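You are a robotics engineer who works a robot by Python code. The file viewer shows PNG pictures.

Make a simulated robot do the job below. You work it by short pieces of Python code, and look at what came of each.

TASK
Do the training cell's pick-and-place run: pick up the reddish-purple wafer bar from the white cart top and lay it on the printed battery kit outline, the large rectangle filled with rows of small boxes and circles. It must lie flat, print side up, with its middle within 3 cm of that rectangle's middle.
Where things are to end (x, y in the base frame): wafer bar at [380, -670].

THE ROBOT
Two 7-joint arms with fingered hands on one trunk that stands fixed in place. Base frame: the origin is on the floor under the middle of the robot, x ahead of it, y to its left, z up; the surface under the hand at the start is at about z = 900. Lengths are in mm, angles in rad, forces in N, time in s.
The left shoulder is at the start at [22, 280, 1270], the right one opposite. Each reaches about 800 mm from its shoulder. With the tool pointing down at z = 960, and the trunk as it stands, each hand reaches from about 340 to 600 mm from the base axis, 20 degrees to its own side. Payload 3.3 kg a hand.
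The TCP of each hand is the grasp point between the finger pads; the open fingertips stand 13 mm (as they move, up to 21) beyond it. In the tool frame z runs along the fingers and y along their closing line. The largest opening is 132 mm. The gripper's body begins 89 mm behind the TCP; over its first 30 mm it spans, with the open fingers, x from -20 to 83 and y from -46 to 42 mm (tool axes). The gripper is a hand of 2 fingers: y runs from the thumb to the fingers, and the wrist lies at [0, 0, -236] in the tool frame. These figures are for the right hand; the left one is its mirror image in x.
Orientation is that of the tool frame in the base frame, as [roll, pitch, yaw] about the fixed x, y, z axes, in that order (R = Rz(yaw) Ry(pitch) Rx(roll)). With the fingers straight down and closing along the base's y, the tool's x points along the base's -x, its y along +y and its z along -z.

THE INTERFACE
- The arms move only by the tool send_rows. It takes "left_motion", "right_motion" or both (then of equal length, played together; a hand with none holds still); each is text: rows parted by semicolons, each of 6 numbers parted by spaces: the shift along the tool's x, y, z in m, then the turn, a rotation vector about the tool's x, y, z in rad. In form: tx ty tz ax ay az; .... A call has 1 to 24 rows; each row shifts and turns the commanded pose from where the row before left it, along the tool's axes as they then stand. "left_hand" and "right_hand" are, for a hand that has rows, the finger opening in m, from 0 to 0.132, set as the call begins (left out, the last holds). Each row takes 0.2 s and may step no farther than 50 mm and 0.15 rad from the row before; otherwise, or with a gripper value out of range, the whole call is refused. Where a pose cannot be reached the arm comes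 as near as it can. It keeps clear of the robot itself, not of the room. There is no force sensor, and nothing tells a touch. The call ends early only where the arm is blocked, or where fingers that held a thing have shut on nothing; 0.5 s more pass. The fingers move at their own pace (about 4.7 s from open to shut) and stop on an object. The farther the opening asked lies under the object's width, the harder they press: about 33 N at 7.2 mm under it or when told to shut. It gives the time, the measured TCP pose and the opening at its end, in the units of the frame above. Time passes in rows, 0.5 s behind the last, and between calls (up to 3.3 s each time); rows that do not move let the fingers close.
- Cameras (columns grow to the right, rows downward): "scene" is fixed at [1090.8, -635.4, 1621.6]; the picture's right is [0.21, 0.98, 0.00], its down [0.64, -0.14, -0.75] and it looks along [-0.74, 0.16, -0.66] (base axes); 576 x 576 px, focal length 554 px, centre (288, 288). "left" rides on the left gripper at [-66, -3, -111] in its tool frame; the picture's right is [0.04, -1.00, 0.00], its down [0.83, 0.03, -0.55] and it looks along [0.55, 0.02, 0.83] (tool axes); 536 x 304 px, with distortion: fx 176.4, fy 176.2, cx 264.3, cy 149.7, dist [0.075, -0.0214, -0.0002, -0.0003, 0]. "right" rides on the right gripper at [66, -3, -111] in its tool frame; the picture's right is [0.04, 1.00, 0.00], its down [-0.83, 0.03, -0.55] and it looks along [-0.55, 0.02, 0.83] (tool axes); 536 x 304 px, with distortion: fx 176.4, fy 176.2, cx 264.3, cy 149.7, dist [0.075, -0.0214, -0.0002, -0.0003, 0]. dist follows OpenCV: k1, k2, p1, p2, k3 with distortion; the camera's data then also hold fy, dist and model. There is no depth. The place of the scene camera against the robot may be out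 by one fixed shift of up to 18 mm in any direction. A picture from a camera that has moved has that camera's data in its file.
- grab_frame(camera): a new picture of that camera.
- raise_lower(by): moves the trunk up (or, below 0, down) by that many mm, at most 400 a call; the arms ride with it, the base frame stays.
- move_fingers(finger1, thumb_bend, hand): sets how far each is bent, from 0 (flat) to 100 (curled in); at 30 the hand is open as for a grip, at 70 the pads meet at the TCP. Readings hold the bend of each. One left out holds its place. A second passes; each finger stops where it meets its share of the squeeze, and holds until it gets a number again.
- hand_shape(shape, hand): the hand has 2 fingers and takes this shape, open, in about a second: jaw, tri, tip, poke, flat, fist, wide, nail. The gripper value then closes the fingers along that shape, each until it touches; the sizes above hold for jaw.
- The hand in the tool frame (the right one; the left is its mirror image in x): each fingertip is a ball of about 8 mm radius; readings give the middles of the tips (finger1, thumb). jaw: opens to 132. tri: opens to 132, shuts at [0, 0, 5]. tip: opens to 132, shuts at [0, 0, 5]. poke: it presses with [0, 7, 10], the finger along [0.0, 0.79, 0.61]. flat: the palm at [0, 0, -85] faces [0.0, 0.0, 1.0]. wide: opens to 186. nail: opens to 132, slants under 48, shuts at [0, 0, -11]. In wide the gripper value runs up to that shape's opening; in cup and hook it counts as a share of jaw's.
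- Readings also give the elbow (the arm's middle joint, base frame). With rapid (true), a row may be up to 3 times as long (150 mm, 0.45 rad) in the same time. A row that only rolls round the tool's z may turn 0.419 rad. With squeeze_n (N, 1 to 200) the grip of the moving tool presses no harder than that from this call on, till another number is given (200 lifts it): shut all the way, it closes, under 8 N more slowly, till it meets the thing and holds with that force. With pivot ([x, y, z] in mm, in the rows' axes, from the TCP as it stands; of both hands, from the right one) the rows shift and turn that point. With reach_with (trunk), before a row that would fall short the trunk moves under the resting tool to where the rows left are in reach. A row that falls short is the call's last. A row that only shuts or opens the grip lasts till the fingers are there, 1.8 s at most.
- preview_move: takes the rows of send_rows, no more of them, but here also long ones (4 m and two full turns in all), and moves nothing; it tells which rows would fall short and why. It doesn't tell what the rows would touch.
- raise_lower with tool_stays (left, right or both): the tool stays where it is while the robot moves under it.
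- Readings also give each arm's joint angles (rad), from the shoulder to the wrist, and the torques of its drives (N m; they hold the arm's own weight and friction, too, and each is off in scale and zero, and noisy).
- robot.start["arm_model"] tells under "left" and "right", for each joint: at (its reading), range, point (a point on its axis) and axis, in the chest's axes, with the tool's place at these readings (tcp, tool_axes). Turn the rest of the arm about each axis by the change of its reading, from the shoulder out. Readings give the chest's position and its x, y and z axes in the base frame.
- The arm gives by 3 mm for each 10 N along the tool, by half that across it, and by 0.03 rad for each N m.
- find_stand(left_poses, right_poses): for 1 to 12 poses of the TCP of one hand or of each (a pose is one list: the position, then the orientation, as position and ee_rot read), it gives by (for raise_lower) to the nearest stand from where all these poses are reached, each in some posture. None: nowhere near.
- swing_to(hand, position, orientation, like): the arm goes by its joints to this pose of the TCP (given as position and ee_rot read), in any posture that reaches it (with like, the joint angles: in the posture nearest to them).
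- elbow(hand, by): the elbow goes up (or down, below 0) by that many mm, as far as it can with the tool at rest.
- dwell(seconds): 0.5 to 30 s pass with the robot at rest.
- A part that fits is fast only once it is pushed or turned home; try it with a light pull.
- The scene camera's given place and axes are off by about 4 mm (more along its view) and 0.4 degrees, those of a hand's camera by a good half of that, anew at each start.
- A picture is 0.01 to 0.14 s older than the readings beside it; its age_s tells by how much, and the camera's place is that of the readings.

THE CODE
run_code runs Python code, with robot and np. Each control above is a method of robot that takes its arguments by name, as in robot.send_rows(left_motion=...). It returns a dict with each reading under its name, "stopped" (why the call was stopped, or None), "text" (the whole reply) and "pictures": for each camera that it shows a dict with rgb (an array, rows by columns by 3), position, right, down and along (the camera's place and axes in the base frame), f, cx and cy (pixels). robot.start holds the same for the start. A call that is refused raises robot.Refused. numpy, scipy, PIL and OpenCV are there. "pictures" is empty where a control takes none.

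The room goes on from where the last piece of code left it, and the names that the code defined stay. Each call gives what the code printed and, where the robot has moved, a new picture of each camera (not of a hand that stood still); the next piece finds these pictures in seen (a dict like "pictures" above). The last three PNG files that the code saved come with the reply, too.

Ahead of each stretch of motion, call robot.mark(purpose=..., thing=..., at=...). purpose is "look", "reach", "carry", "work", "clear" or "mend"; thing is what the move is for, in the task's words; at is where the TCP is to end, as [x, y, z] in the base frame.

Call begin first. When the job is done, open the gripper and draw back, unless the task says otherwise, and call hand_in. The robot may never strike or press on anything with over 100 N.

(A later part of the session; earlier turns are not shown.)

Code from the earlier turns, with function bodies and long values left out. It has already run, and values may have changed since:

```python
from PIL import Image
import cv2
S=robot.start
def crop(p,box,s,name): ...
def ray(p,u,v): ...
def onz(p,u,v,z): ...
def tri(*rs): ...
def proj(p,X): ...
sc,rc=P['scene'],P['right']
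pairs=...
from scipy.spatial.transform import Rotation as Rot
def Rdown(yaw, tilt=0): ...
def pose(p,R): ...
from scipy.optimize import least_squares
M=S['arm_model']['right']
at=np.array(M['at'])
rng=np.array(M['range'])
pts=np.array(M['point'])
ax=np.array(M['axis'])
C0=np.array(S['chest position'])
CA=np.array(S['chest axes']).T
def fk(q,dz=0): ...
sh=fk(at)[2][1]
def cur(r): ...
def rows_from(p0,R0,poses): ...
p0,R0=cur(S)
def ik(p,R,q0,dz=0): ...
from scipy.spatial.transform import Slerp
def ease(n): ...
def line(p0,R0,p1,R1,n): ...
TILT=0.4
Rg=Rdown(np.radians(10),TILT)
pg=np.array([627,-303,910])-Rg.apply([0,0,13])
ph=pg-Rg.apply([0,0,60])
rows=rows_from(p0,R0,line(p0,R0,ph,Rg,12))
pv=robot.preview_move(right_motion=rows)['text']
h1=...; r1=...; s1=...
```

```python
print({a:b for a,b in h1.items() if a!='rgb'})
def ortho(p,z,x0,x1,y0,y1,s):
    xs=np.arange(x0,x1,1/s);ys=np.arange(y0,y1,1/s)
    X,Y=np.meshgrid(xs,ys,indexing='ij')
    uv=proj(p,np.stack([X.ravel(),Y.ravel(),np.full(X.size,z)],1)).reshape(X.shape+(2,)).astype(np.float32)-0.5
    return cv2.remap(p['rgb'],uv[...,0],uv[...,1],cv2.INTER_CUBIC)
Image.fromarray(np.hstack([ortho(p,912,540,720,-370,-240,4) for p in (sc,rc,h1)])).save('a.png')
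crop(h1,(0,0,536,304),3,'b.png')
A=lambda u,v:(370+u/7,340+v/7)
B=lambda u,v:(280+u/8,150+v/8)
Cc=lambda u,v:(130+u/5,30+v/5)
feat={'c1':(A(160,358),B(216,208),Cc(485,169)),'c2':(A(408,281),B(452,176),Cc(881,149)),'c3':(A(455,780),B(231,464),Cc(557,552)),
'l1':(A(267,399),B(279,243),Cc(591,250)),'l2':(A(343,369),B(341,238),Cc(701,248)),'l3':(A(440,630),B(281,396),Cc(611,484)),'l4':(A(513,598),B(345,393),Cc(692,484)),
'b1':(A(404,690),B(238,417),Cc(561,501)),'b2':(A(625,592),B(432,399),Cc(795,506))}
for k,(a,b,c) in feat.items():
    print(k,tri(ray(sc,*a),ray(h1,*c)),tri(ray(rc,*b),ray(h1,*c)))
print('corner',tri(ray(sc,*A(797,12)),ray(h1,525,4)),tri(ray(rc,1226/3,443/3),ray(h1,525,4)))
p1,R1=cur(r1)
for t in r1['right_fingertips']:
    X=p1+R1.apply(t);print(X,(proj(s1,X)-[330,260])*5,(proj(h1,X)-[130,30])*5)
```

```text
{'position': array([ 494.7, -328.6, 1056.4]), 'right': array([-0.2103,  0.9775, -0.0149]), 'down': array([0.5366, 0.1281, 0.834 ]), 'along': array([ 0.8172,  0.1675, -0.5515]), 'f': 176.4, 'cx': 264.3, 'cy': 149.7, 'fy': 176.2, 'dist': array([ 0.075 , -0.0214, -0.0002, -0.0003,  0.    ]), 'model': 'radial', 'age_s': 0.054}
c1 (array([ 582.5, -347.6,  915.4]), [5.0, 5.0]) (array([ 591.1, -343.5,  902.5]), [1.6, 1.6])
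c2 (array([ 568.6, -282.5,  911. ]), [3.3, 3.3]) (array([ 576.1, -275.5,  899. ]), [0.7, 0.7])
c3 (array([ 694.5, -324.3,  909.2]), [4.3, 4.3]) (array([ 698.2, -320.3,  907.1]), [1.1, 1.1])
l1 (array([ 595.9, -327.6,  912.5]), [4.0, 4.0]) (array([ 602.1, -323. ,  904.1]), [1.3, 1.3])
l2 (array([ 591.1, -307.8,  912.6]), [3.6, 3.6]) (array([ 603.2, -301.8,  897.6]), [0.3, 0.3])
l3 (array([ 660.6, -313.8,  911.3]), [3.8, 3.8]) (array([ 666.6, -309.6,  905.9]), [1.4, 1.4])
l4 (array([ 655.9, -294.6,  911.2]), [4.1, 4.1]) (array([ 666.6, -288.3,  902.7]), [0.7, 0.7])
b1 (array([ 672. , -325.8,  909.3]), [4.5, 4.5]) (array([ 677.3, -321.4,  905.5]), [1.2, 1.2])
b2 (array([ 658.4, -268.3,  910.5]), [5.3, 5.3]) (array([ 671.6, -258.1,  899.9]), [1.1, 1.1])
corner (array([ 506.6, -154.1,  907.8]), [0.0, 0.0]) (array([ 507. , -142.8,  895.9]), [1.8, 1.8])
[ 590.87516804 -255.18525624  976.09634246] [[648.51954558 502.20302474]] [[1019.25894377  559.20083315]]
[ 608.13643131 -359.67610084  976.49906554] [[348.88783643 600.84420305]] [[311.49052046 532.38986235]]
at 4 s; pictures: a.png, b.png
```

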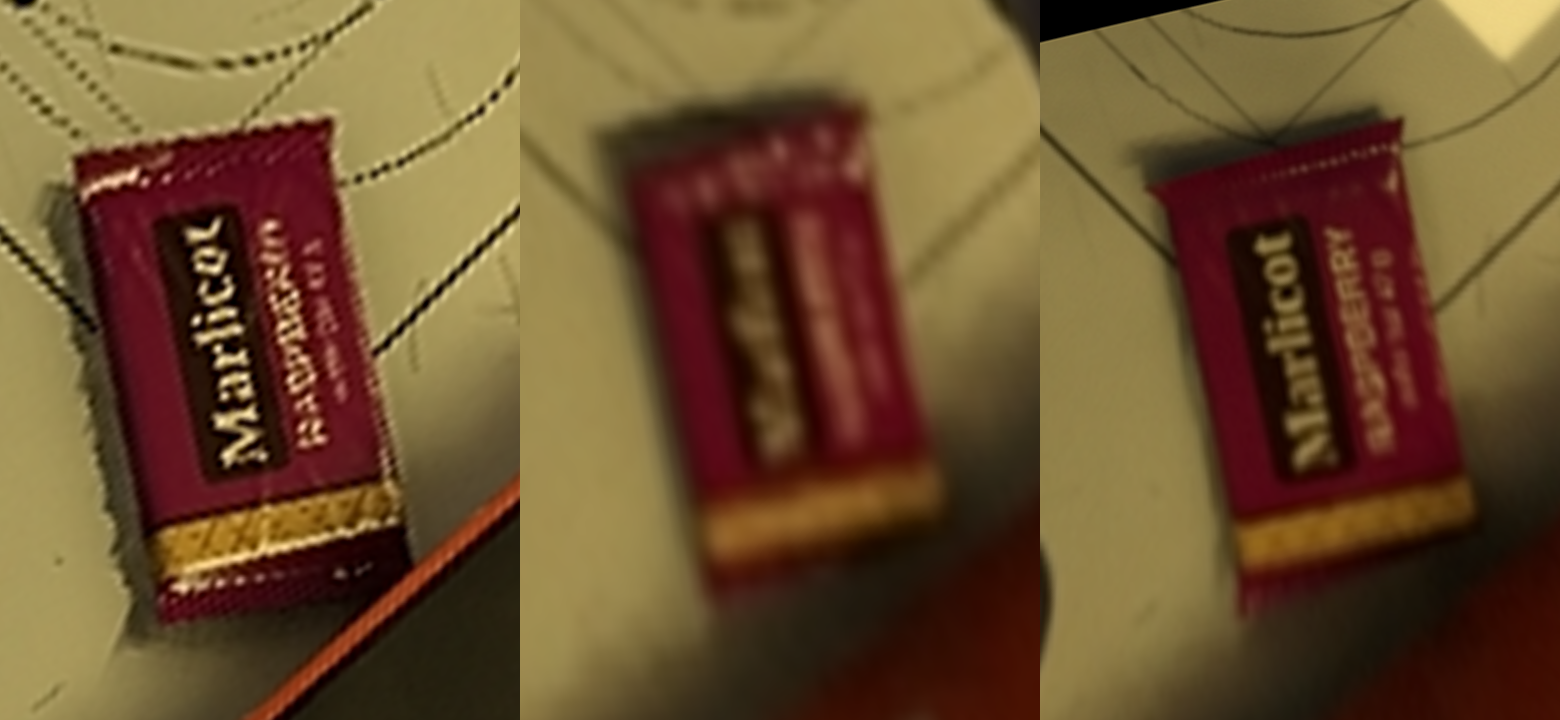

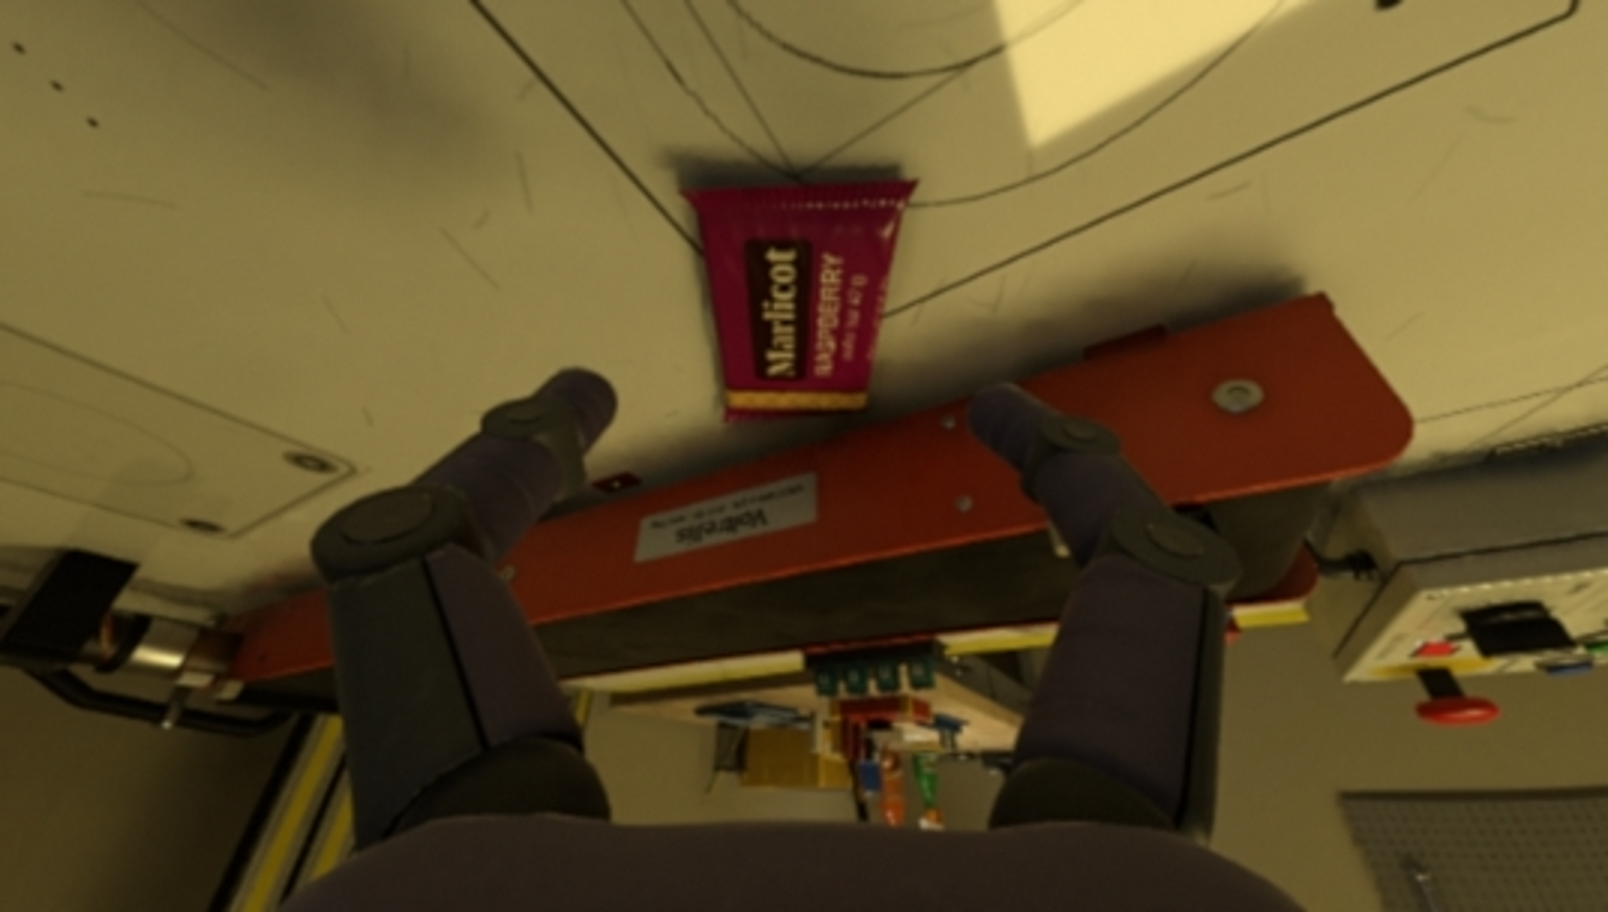

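```python
def tiles(items,name,h=10,s=12):
    ims=[]
    for p,(u,v) in items:
        Mx=np.array([[1/s,0,u-h-0.5+0.5/s],[0,1/s,v-h-0.5+0.5/s]])
        t=cv2.warpAffine(p['rgb'],Mx,(2*h*s,2*h*s),flags=cv2.INTER_CUBIC|cv2.WARP_INVERSE_MAP)
        t=np.clip(t*1.4,0,255).astype(np.uint8)
        cv2.drawMarker(t,(h*s,h*s),(0,255,255),cv2.MARKER_CROSS,14,1)
        cv2.putText(t,'%.1f,%.1f'%(u,v),(3,14),0,0.5,(0,0,255),1)
        ims.append(t)
    while len(ims)%6: ims.append(np.zeros_like(ims[0]))
    Image.fromarray(np.vstack([np.hstack(ims[i:i+6]) for i in range(0,len(ims),6)])).save(name)
T=lambda u,v:(u/3,v/3)
tab=[(A(797,12),T(1226,443),T(1574,11)),((309.5,560),T(690,680),T(310,462)),((299.5,429),T(718,540),T(93,122)),(A(643,58),None,T(1387,1)),((211.5,497),T(556,605),None)]
tab+=[(a,T(*b),None) for i,(a,b) in enumerate(pairs) if i!=2]
tiles([(p,x) for f in tab for p,x in zip((sc,rc,h1),f) if x],'a.png')
tips=[]
for r,p,hp in ((S,sc,rc),(r1,s1,h1)):
    pp,RR=cur(r)
    for t in r['right_fingertips']:
        X=pp+RR.apply(t);tips.append((p,proj(p,X)[0]))
pl,Rl=np.array(S['left_position']),Rot.from_euler('xyz',S['left_ee_rot'])
for t in S['left_fingertips']: tips.append((sc,proj(sc,pl+Rl.apply(t))[0]))
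tiles(tips,'b.png',h=20,s=6)
```

```text
at 4 s; pictures: a.png, b.png
```

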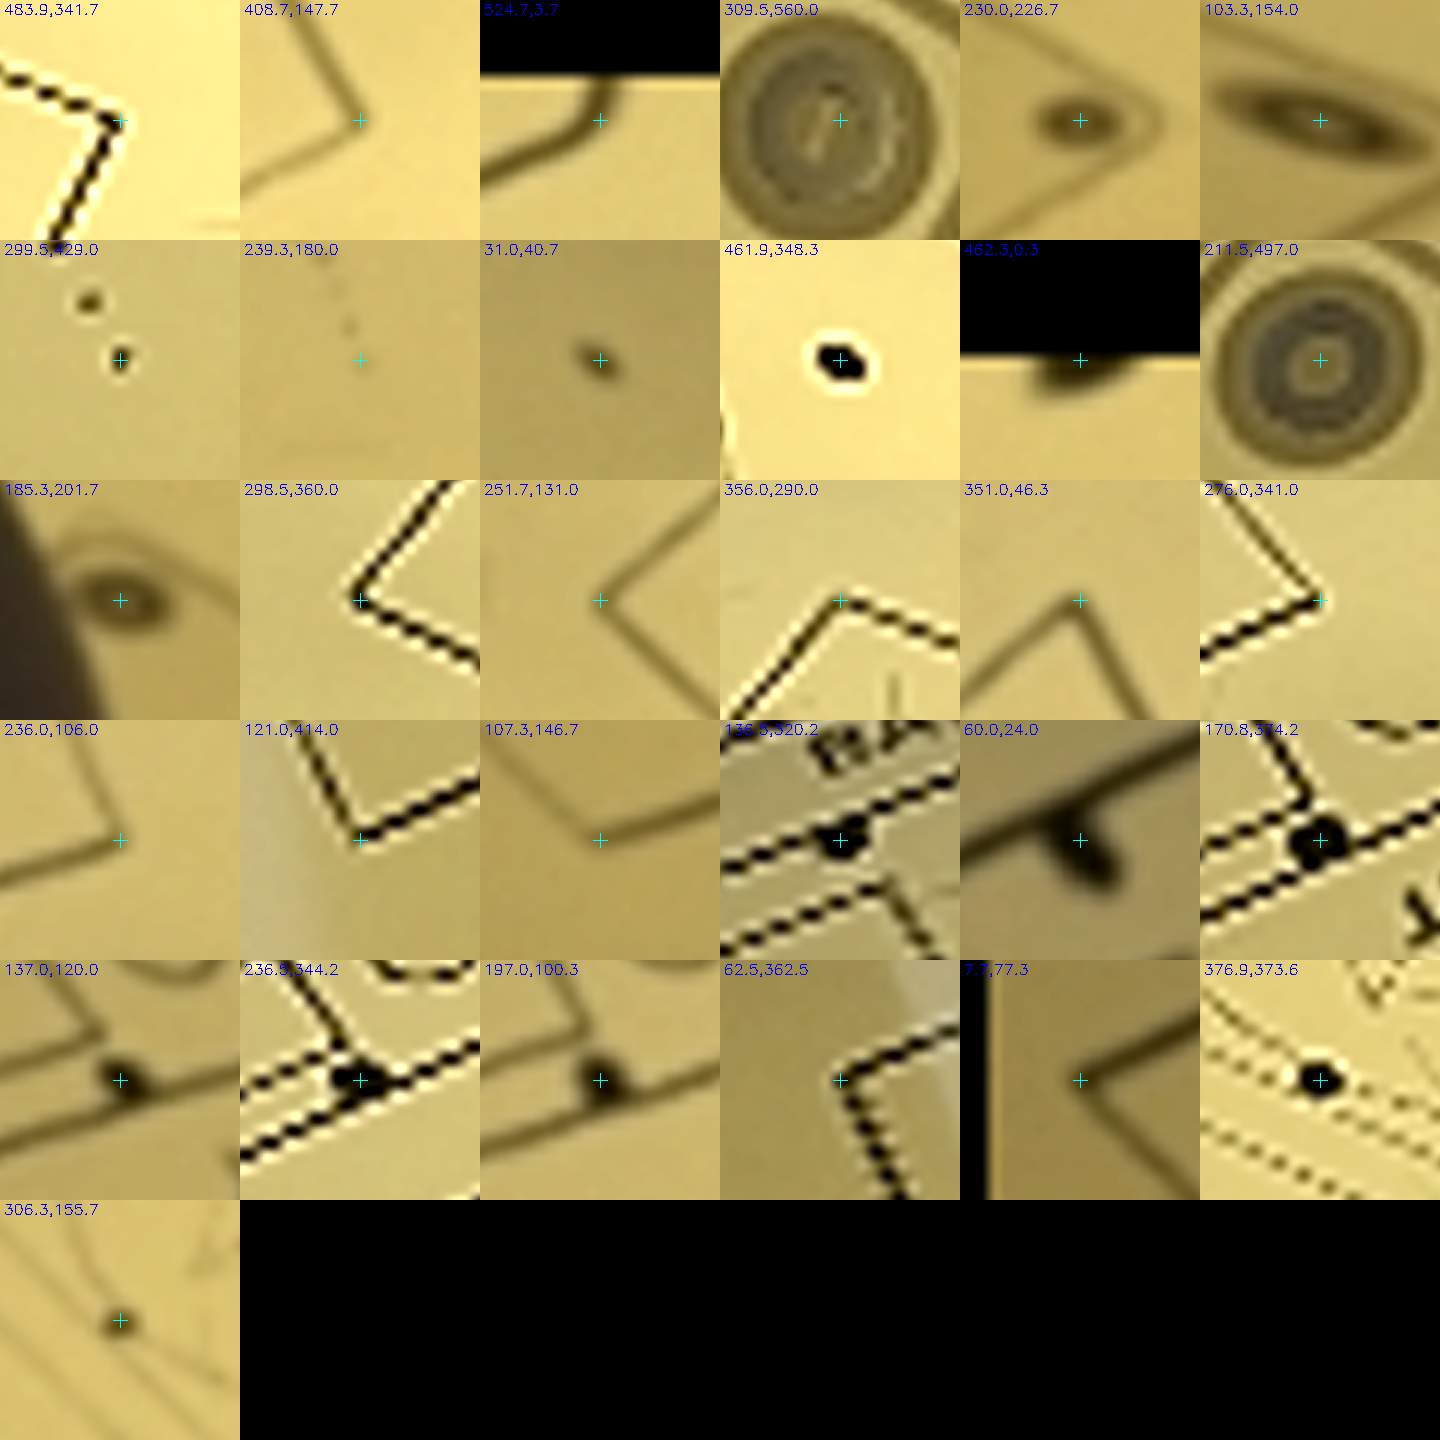

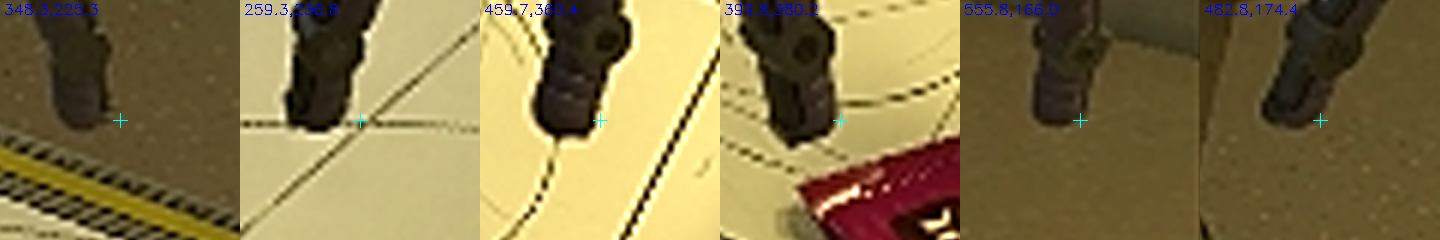

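```python
tab[0]=((483.6,341.7),(408.9,147.8),(524.2,4.2)); tab[1]=((307.9,561.0),(229.9,226.8),(103.3,154.2)); tab[3]=(A(643,58),None,(462.6,0.0))
tipX=[]
for r in (S,r1):
    pp,RR=cur(r); tipX+=[pp+RR.apply(t) for t in r['right_fingertips']]
tipX+=[pl+Rl.apply(t) for t in S['left_fingertips']]
off=np.array([(80,102),(77,104),(85,109),(85,114),(99,101),(89,102)])
tipuv=np.array([t[1] for t in tips])+(off-120)/6
def adj(p,d):
    q=dict(p);Rm=np.stack([p['right'],p['down'],p['along']],1)
    q['position']=p['position']+Rm@d[:3];Rm=Rm@Rot.from_rotvec(d[3:6]).as_matrix()
    q['right'],q['down'],q['along']=Rm.T;return q
fk_=list(feat)
def unpack(x):
    cams=[adj(sc,x[:6]),adj(rc,x[6:12]+x[12:18]),adj(h1,x[6:12]+x[18:24])]
    zt=x[24];tp=x[25:25+2*len(tab)].reshape(-1,2);bp=x[25+2*len(tab):].reshape(-1,3)
    return cams,zt,tp,bp
def res(x):
    cams,zt,tp,bp=unpack(x)
    r=[x[:3]/10,x[3:6]/0.006,x[6:9]/2,x[9:12]/0.005,x[12:15]/1,x[15:18]/0.003,x[18:21]/1,x[21:24]/0.003]
    for f,t in zip(tab,tp):
        for c,uv in zip(cams,f):
            if uv: r.append((proj(c,np.r_[t,zt])[0]-uv)/0.4)
    for k,b in zip(fk_,bp):
        for c,uv in zip(cams,feat[k]): r.append((proj(c,b)[0]-uv)/0.7)
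    r.append((proj(cams[0],np.array(tipX))-tipuv).ravel()/1.2)
    return np.concatenate(r)
x0=np.r_[np.zeros(24),900,np.ravel([onz(sc,*f[0],900)[:2] for f in tab]),np.ravel([onz(sc,*feat[k][0],910) for k in fk_])]
sol=least_squares(res,x0,x_scale='jac',loss='soft_l1')
cams,zt,tp,bp=unpack(sol.x);cov=np.linalg.inv(sol.jac.T@sol.jac)
print(sol.x[:24].round(4),zt,np.sqrt(cov[24,24]),np.sqrt(np.mean(sol.fun**2)))
for k,b in zip(fk_,bp):print(k,b.round(1))
cs=[onz(cams[0],40+u/4,250+v/4,zt) for u,v in [(153,325),(718,101),(944,364),(324,656)]];print(np.mean(cs,0))
zb=bp[3:7,2].mean()
for uv in [(515,225),(560,495),(851,212),(797,495)]: print(onz(cams[2],*Cc(*uv),zb-2).round(1))
Image.fromarray(np.hstack([ortho(p,zb,540,720,-370,-240,4) for p in cams])).save('a.png')
Image.fromarray(np.hstack([ortho(p,zt,540,720,-370,-240,4) for p in cams])).save('b.png')
```

```text
[ 8.5086e+00 -2.6177e+00  6.6652e+00 -7.3000e-03  2.4000e-03 -1.1000e-03
  7.0550e-01  7.0100e-02 -1.8014e+00 -2.0000e-03  1.8000e-03  4.0000e-04
  4.5140e-01  7.2000e-03 -2.0580e-01 -8.0000e-04  2.0000e-04  1.5000e-03
 -2.5280e-01  1.0300e-02 -1.3420e-01  1.0000e-04  4.0000e-04 -1.3000e-03] 899.5045816268287 2.0071119413006873 0.5242195405052028
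c1 [ 585.3 -343.   913.2]
c2 [ 571.2 -276.5  906.4]
c3 [ 698.1 -319.5  908.9]
l1 [ 598.7 -322.9  910.1]
l2 [ 594.3 -302.9  909.5]
l3 [ 664.1 -309.   910. ]
l4 [ 659.8 -289.4  909.9]
b1 [ 675.5 -320.9  908.6]
b2 [ 663.1 -261.2  908.7]
[ 376.95020066 -671.98636276  899.50458163]
[ 598.5 -337.6  907.9]
[ 674.2 -321.1  907.9]
[ 582.2 -277.7  907.9]
[ 660.  -260.9  907.9]
at 4 s; pictures: a.png, b.png
```

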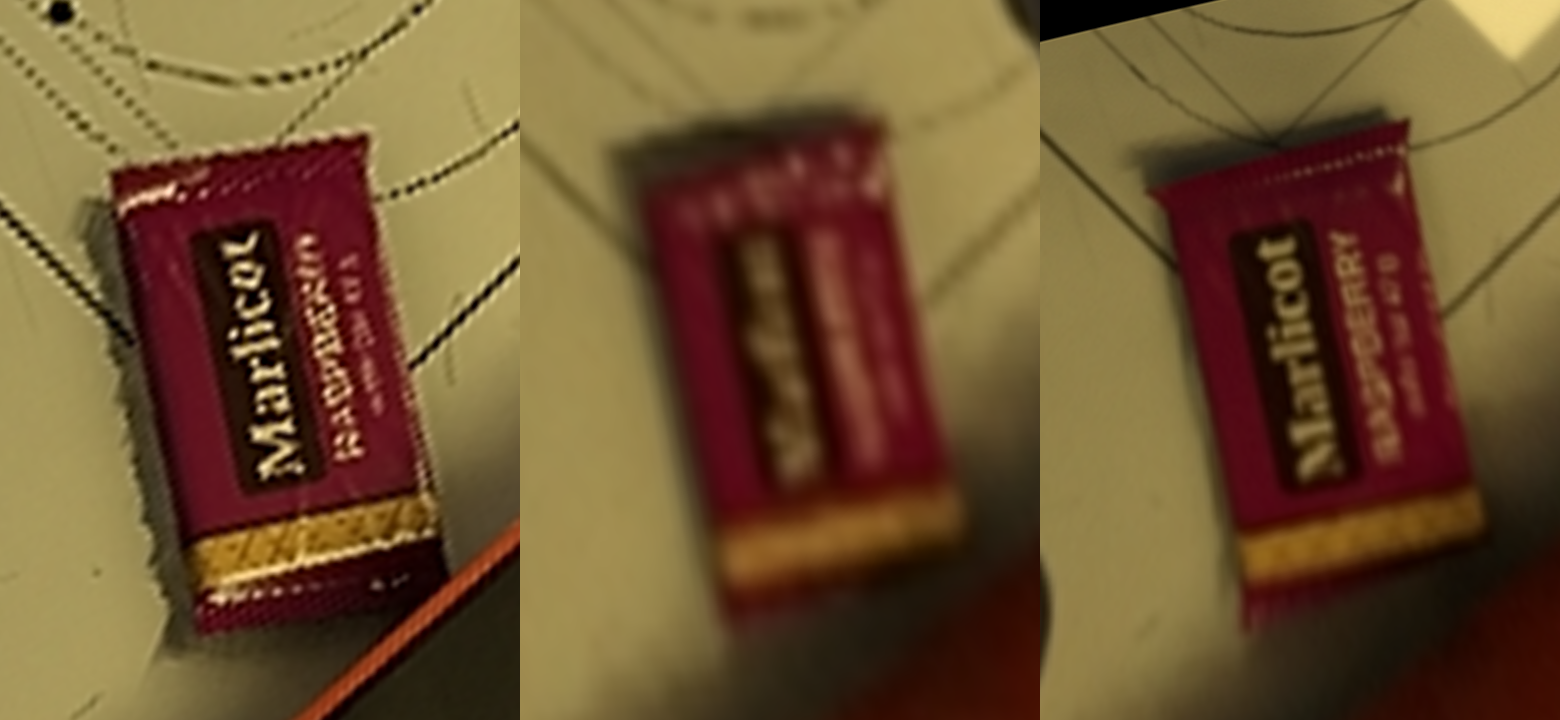

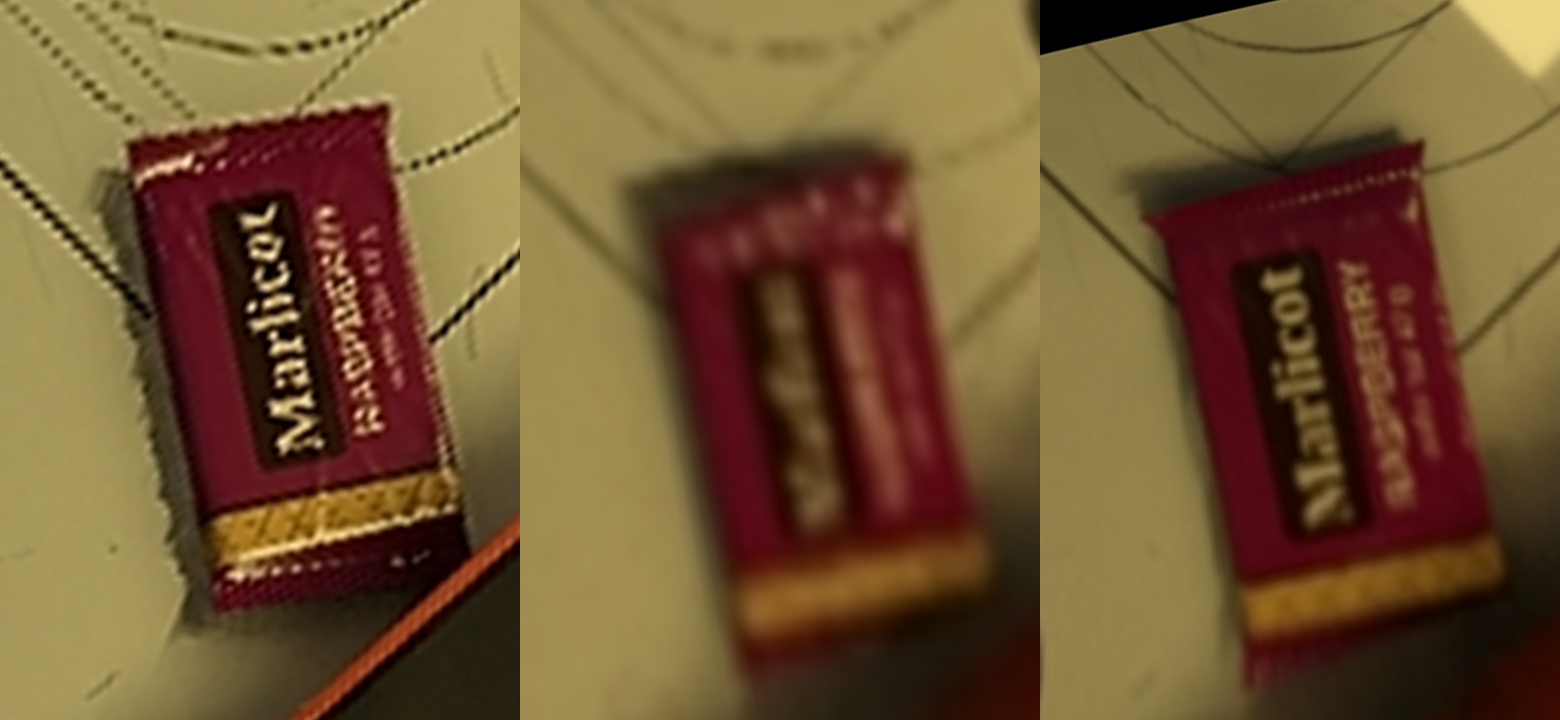

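```python
Rg=Rdown(np.radians(12.3),TILT); pg=np.array([633.5,-298.0,908.2])-Rg.apply([0,-0.7,4.2])
rows=rows_from(p1,R1,line(p1,R1,pg,Rg,7))
pv=robot.preview_move(right_motion=rows)['text'];print(pv)
if pv.startswith('every'):
    robot.mark(purpose='reach',thing='wafer bar',at=[float(x) for x in pg])
    r2=robot.send_rows(right_motion=rows,right_hand=0.078)
    print(pg,{k:v for k,v in r2.items() if k.startswith('right') or k=='stopped'})
    h2=robot.grab_frame(camera='right')['pictures']['right']
    s2=robot.grab_frame(camera='scene')['pictures']['scene']
    crop(h2,(130,30,400,230),5,'a.png');crop(s2,(360,330,510,470),7,'b.png')
    p2,R2=cur(r2)
    for t in r2['right_fingertips']: print(p2+R2.apply(t))
```

```text
every row is in reach
right fingertips at the last pose, as now bent (base frame): [[623.0, -246.0, 907.0], [645.0, -349.0, 908.0]]
[ 631.75286496 -297.66449145  912.06845617] {'stopped': None, 'right_position': [633.3, -297.4, 915.1], 'right_ee_rot': [3.135, 0.396, -2.932], 'right_gripper_width': 76.3, 'right_shape': 'jaw', 'right_bend': [47.0, 47.0], 'right_fingertips': [[0.1, 46.6, 4.5], [-0.3, -48.1, 4.5]], 'right_joint angles': [1.536, -0.01, 2.306, 0.435, 0.869, 0.323, 2.217], 'right_joint torques': [10.15, -1.06, -0.21, -0.4, -0.35, -0.02, -0.1], 'right_elbow': [308.8, -301.9, 1233.5], "right joints allow a turn about the tool's z of": [1.047, -5.236]}
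[ 625.08998787 -251.47448784  911.19320673]
[ 645.38949992 -343.97314713  910.77149465]
at 6 s; pictures: scene, right, a.png, b.png
```

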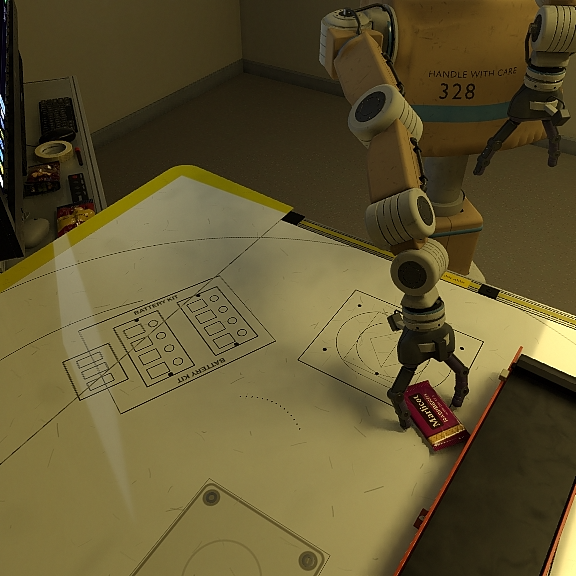

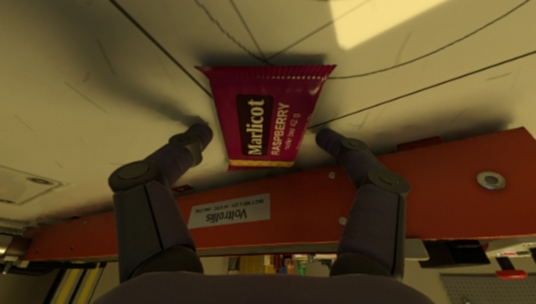

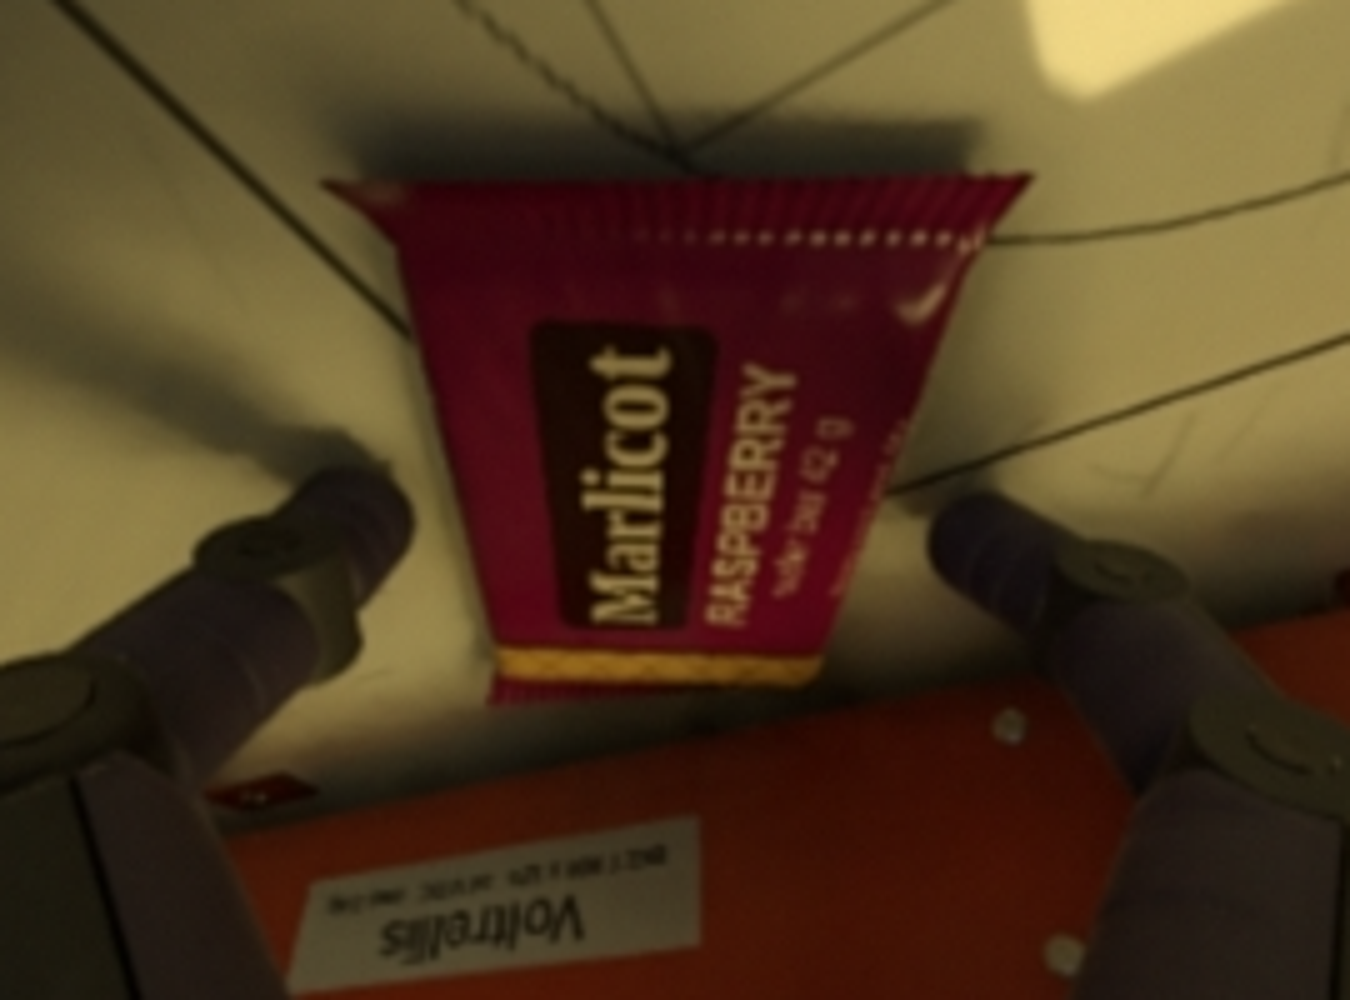

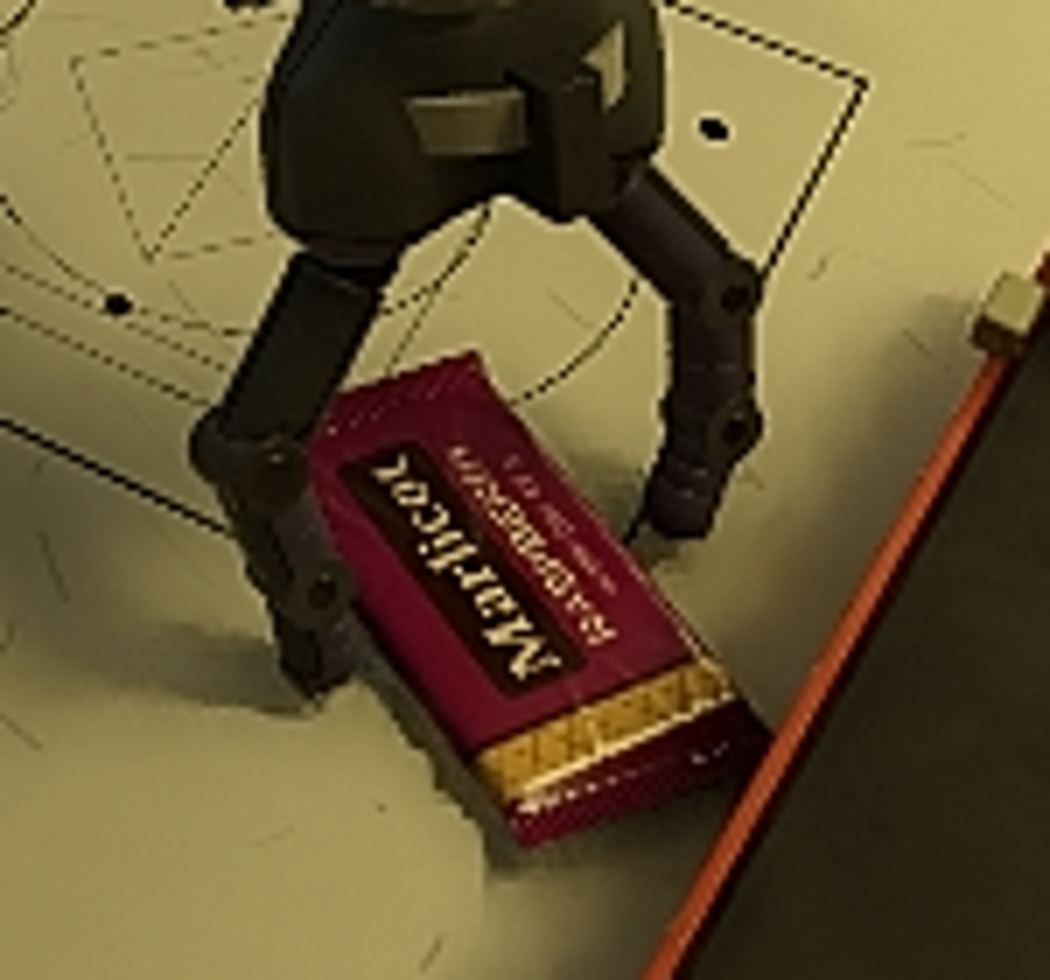

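```python
g=robot.grab_frame(camera='right');print(g['text'],[k for k in g])
print(h2['position'],g['pictures']['right']['position'],p2+R2.apply([66,-3,-111]))
print(h1['position'],p1+R1.apply([66,-3,-111]))
f2={'c1':Cc(320,182),'c2':Cc(1034,174),'c3':Cc(487,705),'l1':Cc(527,320),'l2':Cc(719,327),'l3':Cc(562,629),'l4':Cc(688,633),'b1':Cc(495,645),'b2':Cc(824,660)}
tab2=[f+(None,) for f in tab]+[(None,None,Cc(680,143),Cc(680,155)),(None,None,Cc(1008,370),Cc(1146,495)),(None,None,Cc(1071,99),Cc(1066,115))]
cams3=cams
def unpack2(x):
    cams=[adj(sc,x[:6]),adj(rc,x[6:12]+x[12:18]),adj(h1,x[6:12]+x[18:24]),adj(h2,x[6:12]+x[24:30])]
    zt=x[30];tp=x[31:31+2*len(tab2)].reshape(-1,2);bp=x[31+2*len(tab2):].reshape(-1,3)
    return cams,zt,tp,bp
def res2(x):
    cams,zt,tp,bp=unpack2(x)
    r=[x[:3]/10,x[3:6]/0.006,x[6:9]/2,x[9:12]/0.005]+[x[i:i+6]/[.7,.7,.7,.003,.003,.003] for i in (12,18,24)]
    for f,t in zip(tab2,tp):
        for c,uv in zip(cams,f):
            if uv: r.append((proj(c,np.r_[t,zt])[0]-uv)/0.5)
    for k,b in zip(fk_,bp):
        for c,uv in zip(cams,feat[k]+(f2[k],)): r.append((proj(c,b)[0]-uv)/0.7)
    r.append((proj(cams[0],np.array(tipX))-tipuv).ravel()/1.2)
    return np.concatenate(r)
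x0=np.r_[sol.x[:24],np.zeros(6),900,tp.ravel(),np.ravel([onz(h1,*f[2],900)[:2] for f in tab2[-3:]]),bp.ravel()]
sol2=least_squares(res2,x0,x_scale='jac',loss='soft_l1')
cams4,zt2,tp2,bp2=unpack2(sol2.x);cov=np.linalg.inv(sol2.jac.T@sol2.jac)
print(sol2.x[:30].round(4),zt2,np.sqrt(cov[30,30]),np.sqrt(np.mean(sol2.fun**2)))
for k,b in zip(fk_,bp2):print(k,b.round(1))
im=np.array(Image.fromarray(np.clip(h2['rgb']*1.8,0,255).astype(np.uint8)).crop((160,90,380,190)).resize((1540,700),Image.BICUBIC))
for t in r2['right_fingertips']:
    X=p2+R2.apply(t);uv=(proj(cams4[3],X)[0]-[160,90])*7
    cv2.circle(im,tuple(int(a) for a in uv),int(7*176*8/((X-h2['position'])@h2['along'])),(0,255,255),1)
Image.fromarray(im).save('a.png')
q=np.array(r2['right_joint angles']);Jz=[(fk(q+1e-4*np.eye(7)[i])[0][2]-fk(q)[0][2])/1e-4/1000 for i in range(7)];print(np.round(Jz,3))
for r in (S,r1,r2):
    q=np.array(r['right_joint angles'])
    def U(q):
        a,b,J=fk(q);return 9.81e-3*(1.2*(J[1][2]+J[3][2])/2+0.6*J[3][2]+0.6*J[4][2]+0.4*J[5][2]+0.5*(J[5][2]*.55+a[2]*.45))
    print(np.round([(U(q+1e-4*np.eye(7)[i])-U(q))/1e-4 for i in range(7)],2),r['right_joint torques'])
```

```text
taken ['stopped', 'text', 'taken', 'pictures']
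[ 531.9 -323.6  990.8] [ 531.9 -323.6  990.8] [ 532.64589491 -322.62600896  992.03113544]
[ 494.7 -328.6 1056.4] [ 495.54535737 -327.78655905 1056.22959417]
[ 8.2064e+00 -3.0724e+00  6.5069e+00 -7.8000e-03  2.7000e-03 -1.2000e-03
  7.1170e-01 -1.0390e-01 -1.9178e+00 -1.7000e-03  2.1000e-03  9.0000e-04
  2.2910e-01  5.1600e-02 -1.2350e-01 -1.0000e-03  4.0000e-04  1.2000e-03
 -3.3350e-01  9.4500e-02  1.1540e-01 -5.0000e-04  0.0000e+00 -1.0000e-03
  1.7030e-01 -1.6210e-01 -1.6630e-01  9.0000e-04  3.0000e-04  1.0000e-04] 899.2773580470309 1.8461258391200726 4.8877260126263
c1 [ 585.1 -343.4  913.4]
c2 [ 571.  -276.3  906.4]
c3 [ 698.2 -319.8  909.2]
l1 [ 598.5 -323.2  909.8]
l2 [ 594.2 -302.2  909.4]
l3 [ 664.1 -309.3  909.8]
l4 [ 659.7 -288.7  909.7]
b1 [ 675.4 -320.7  908.3]
b2 [ 663.1 -260.7  909. ]
[ 0.609  0.001 -0.022 -0.214 -0.068 -0.074  0.   ]
[ 7.74 -1.45 -2.87 -1.91 -0.   -0.    0.  ] [9.6, -3.18, -2.89, -0.68, -0.04, -0.06, -0.06]
[10.38 -0.04 -2.35 -2.02 -0.17 -0.19  0.  ] [12.11, -0.41, -2.41, -0.76, -0.17, -0.3, -0.02]
[11.02  0.04 -0.95 -2.22 -0.26 -0.16  0.  ] [10.15, -1.06, -0.21, -0.4, -0.35, -0.02, -0.1]
at 6 s; pictures: a.png
```

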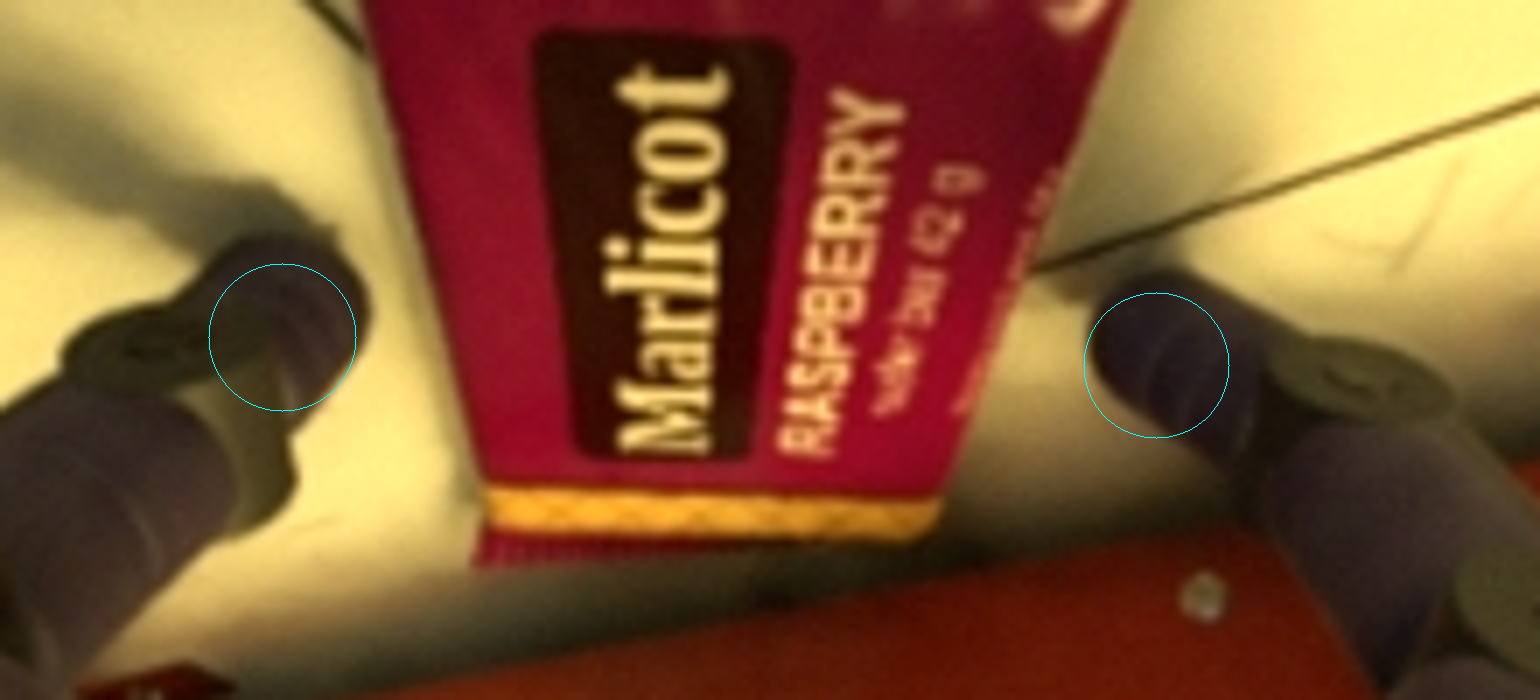

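```python
pc=pg+[0,0,-1.5]
robot.mark(purpose='reach',thing='wafer bar',at=[float(x) for x in pc])
r3=robot.send_rows(right_motion=rows_from(pg,Rg,[(pc,Rg)])+'; 0 0 0 0 0 0'*4,right_hand=0.0,squeeze_n=12)
def show(r): print({k:v for k,v in r.items() if k.startswith('right') or k=='stopped'})
show(r3)
h3=robot.grab_frame(camera='right')['pictures']['right']
s3=robot.grab_frame(camera='scene')['pictures']['scene']
crop(h3,(130,30,400,230),5,'a.png');crop(s3,(360,330,510,470),7,'b.png')
p3,R3=cur(r3)
for t in r3['right_fingertips']: print(p3+R3.apply(t))
```

```text
{'stopped': None, 'right_position': [633.8, -299.7, 914.1], 'right_ee_rot': [-3.14, 0.399, -2.93], 'right_gripper_width': 65.6, 'right_shape': 'jaw', 'right_bend': [47.0, 52.0], 'right_fingertips': [[0.0, 45.3, 4.0], [0.0, -38.7, 4.1]], 'right_joint angles': [1.532, -0.009, 2.306, 0.428, 0.86, 0.326, 2.217], 'right_joint torques': [8.01, -2.07, 0.33, 0.78, 0.61, 0.4, 0.02], 'right_elbow': [313.7, -298.2, 1236.9], "right joints allow a turn about the tool's z of": [1.047, -5.236]}
[ 625.83429906 -255.08432966  910.34772485]
[ 643.4629314  -337.21374189  910.37885417]
at 7 s; pictures: scene, right, a.png, b.png
```

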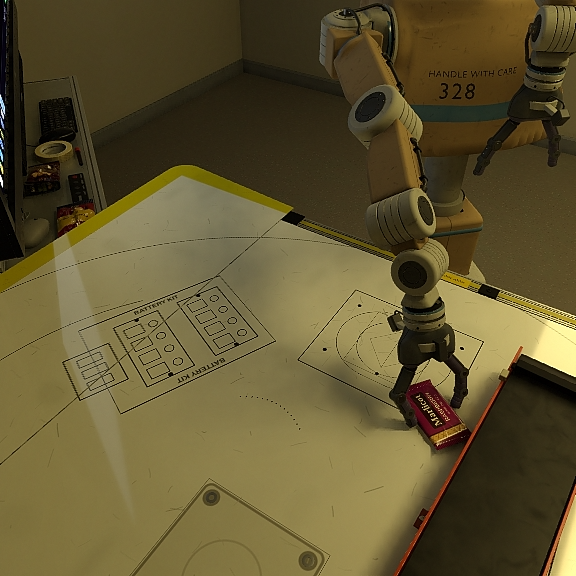

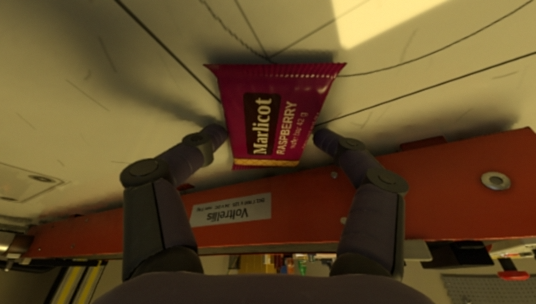

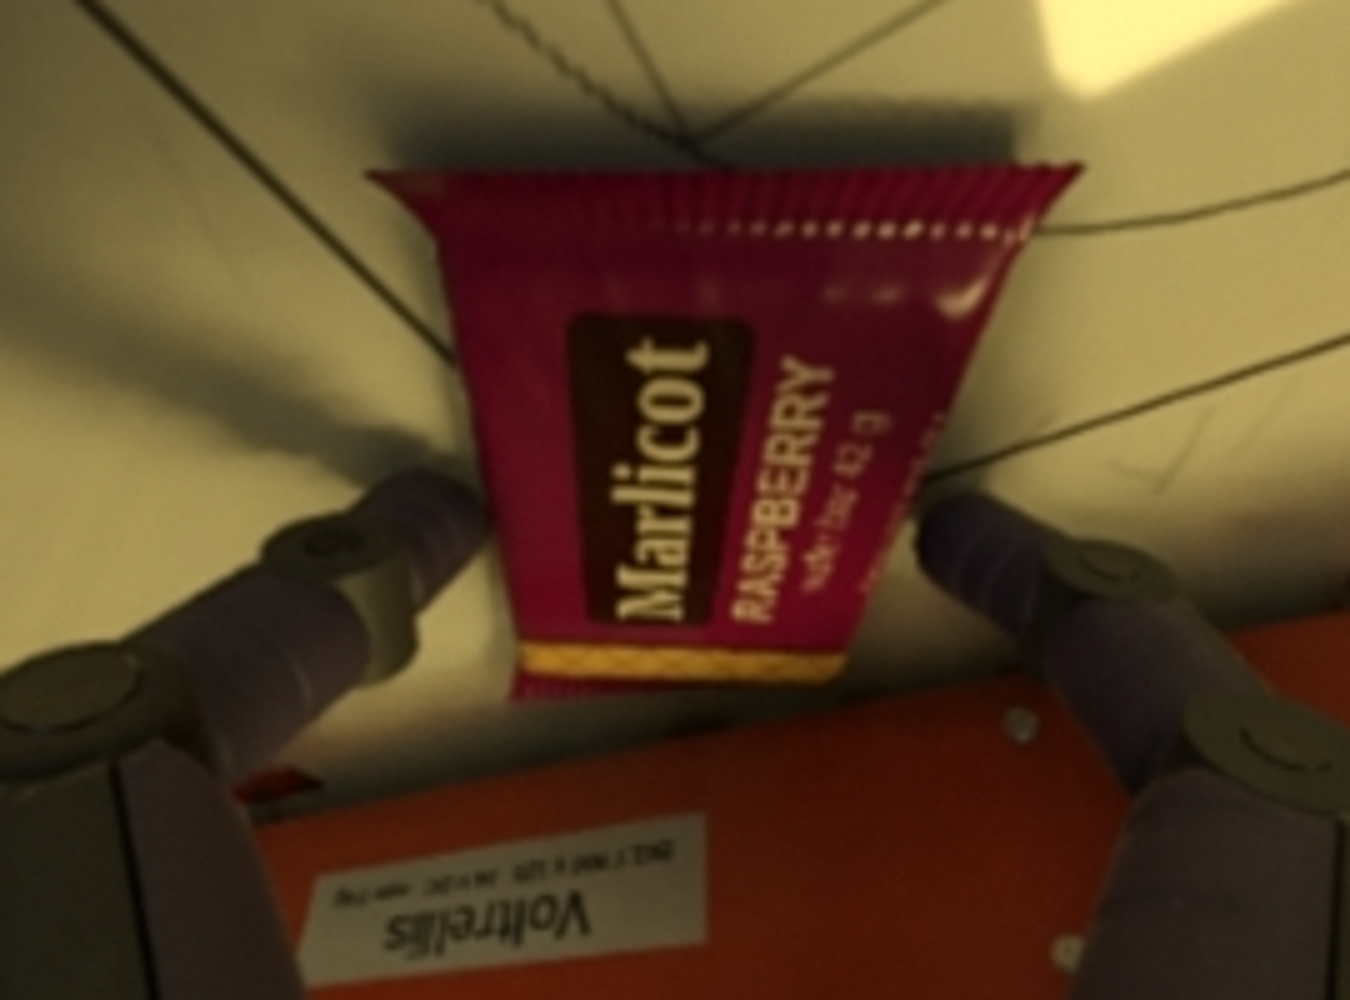

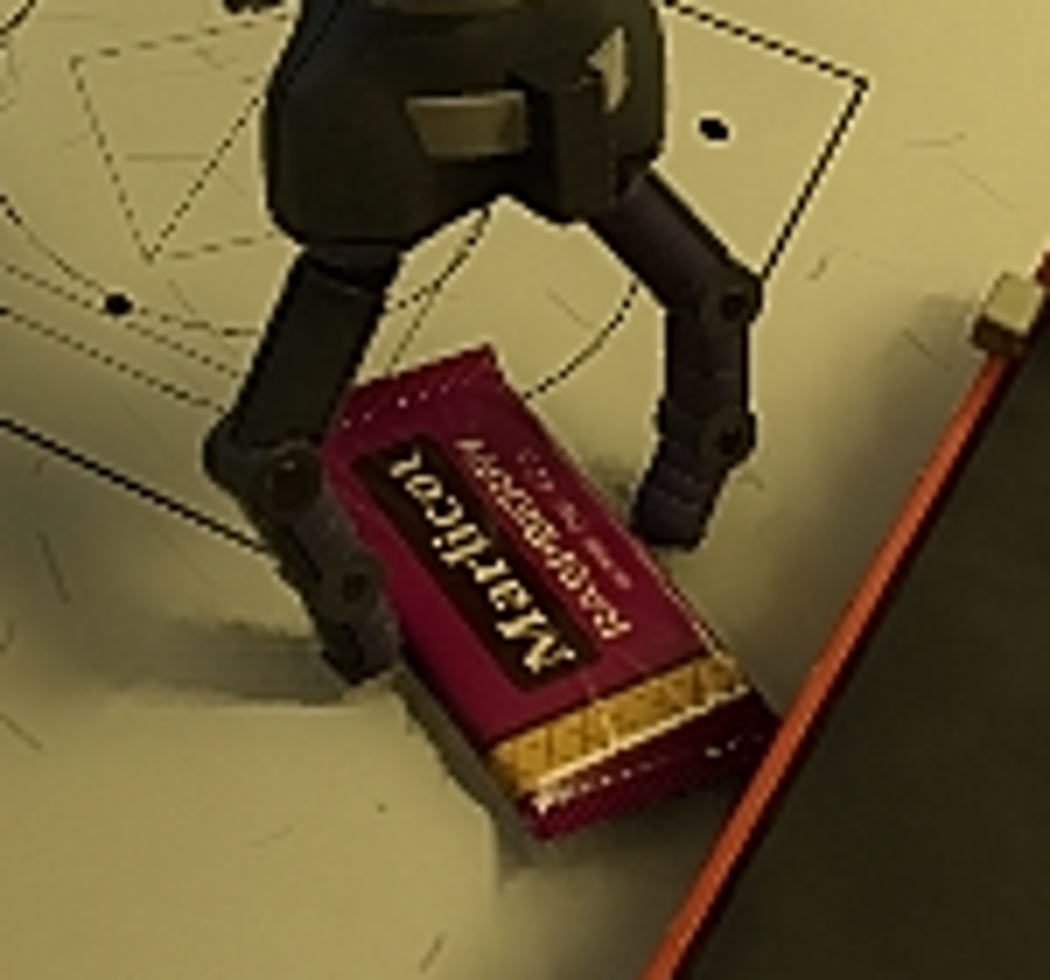

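```python
dirn=np.array([-0.66,-0.75,0])
steps=[(0,1.5),(0,3),(0,4),(0.5,6),(2,10),(5,16),(10,24),(17,32),(25,40),(32,46)]
poses=[(pc+dirn*a+[0,0,b],Rg) for a,b in steps]
robot.mark(purpose='carry',thing='wafer bar',at=[378.0,-670.0,915.0])
r4=robot.send_rows(right_motion=rows_from(pc,Rg,poses))
pcmd=poses[-1][0];print(pcmd)
show(r4)
h4=robot.grab_frame(camera='right')['pictures']['right']
s4=robot.grab_frame(camera='scene')['pictures']['scene']
crop(h4,(130,30,400,230),5,'a.png');crop(s4,(340,310,490,450),7,'b.png')
p4,R4=cur(r4)
```

```text
[ 610.63286496 -321.66449145  956.56845617]
{'stopped': None, 'right_position': [610.9, -322.3, 956.3], 'right_ee_rot': [3.139, 0.402, -2.928], 'right_gripper_width': 58.7, 'right_shape': 'jaw', 'right_bend': [50.0, 54.0], 'right_fingertips': [[-0.7, 41.0, 5.1], [-0.1, -33.6, 3.7]], 'right_joint angles': [1.703, -0.15, 2.126, 0.874, 1.0, 0.087, 2.105], 'right_joint torques': [12.44, -0.27, -2.12, -0.56, -0.27, -0.36, -0.01], 'right_elbow': [316.3, -261.4, 1290.2], "right joints allow a turn about the tool's z of": [1.222, -6.283]}
at 10 s; pictures: scene, right, a.png, b.png
```

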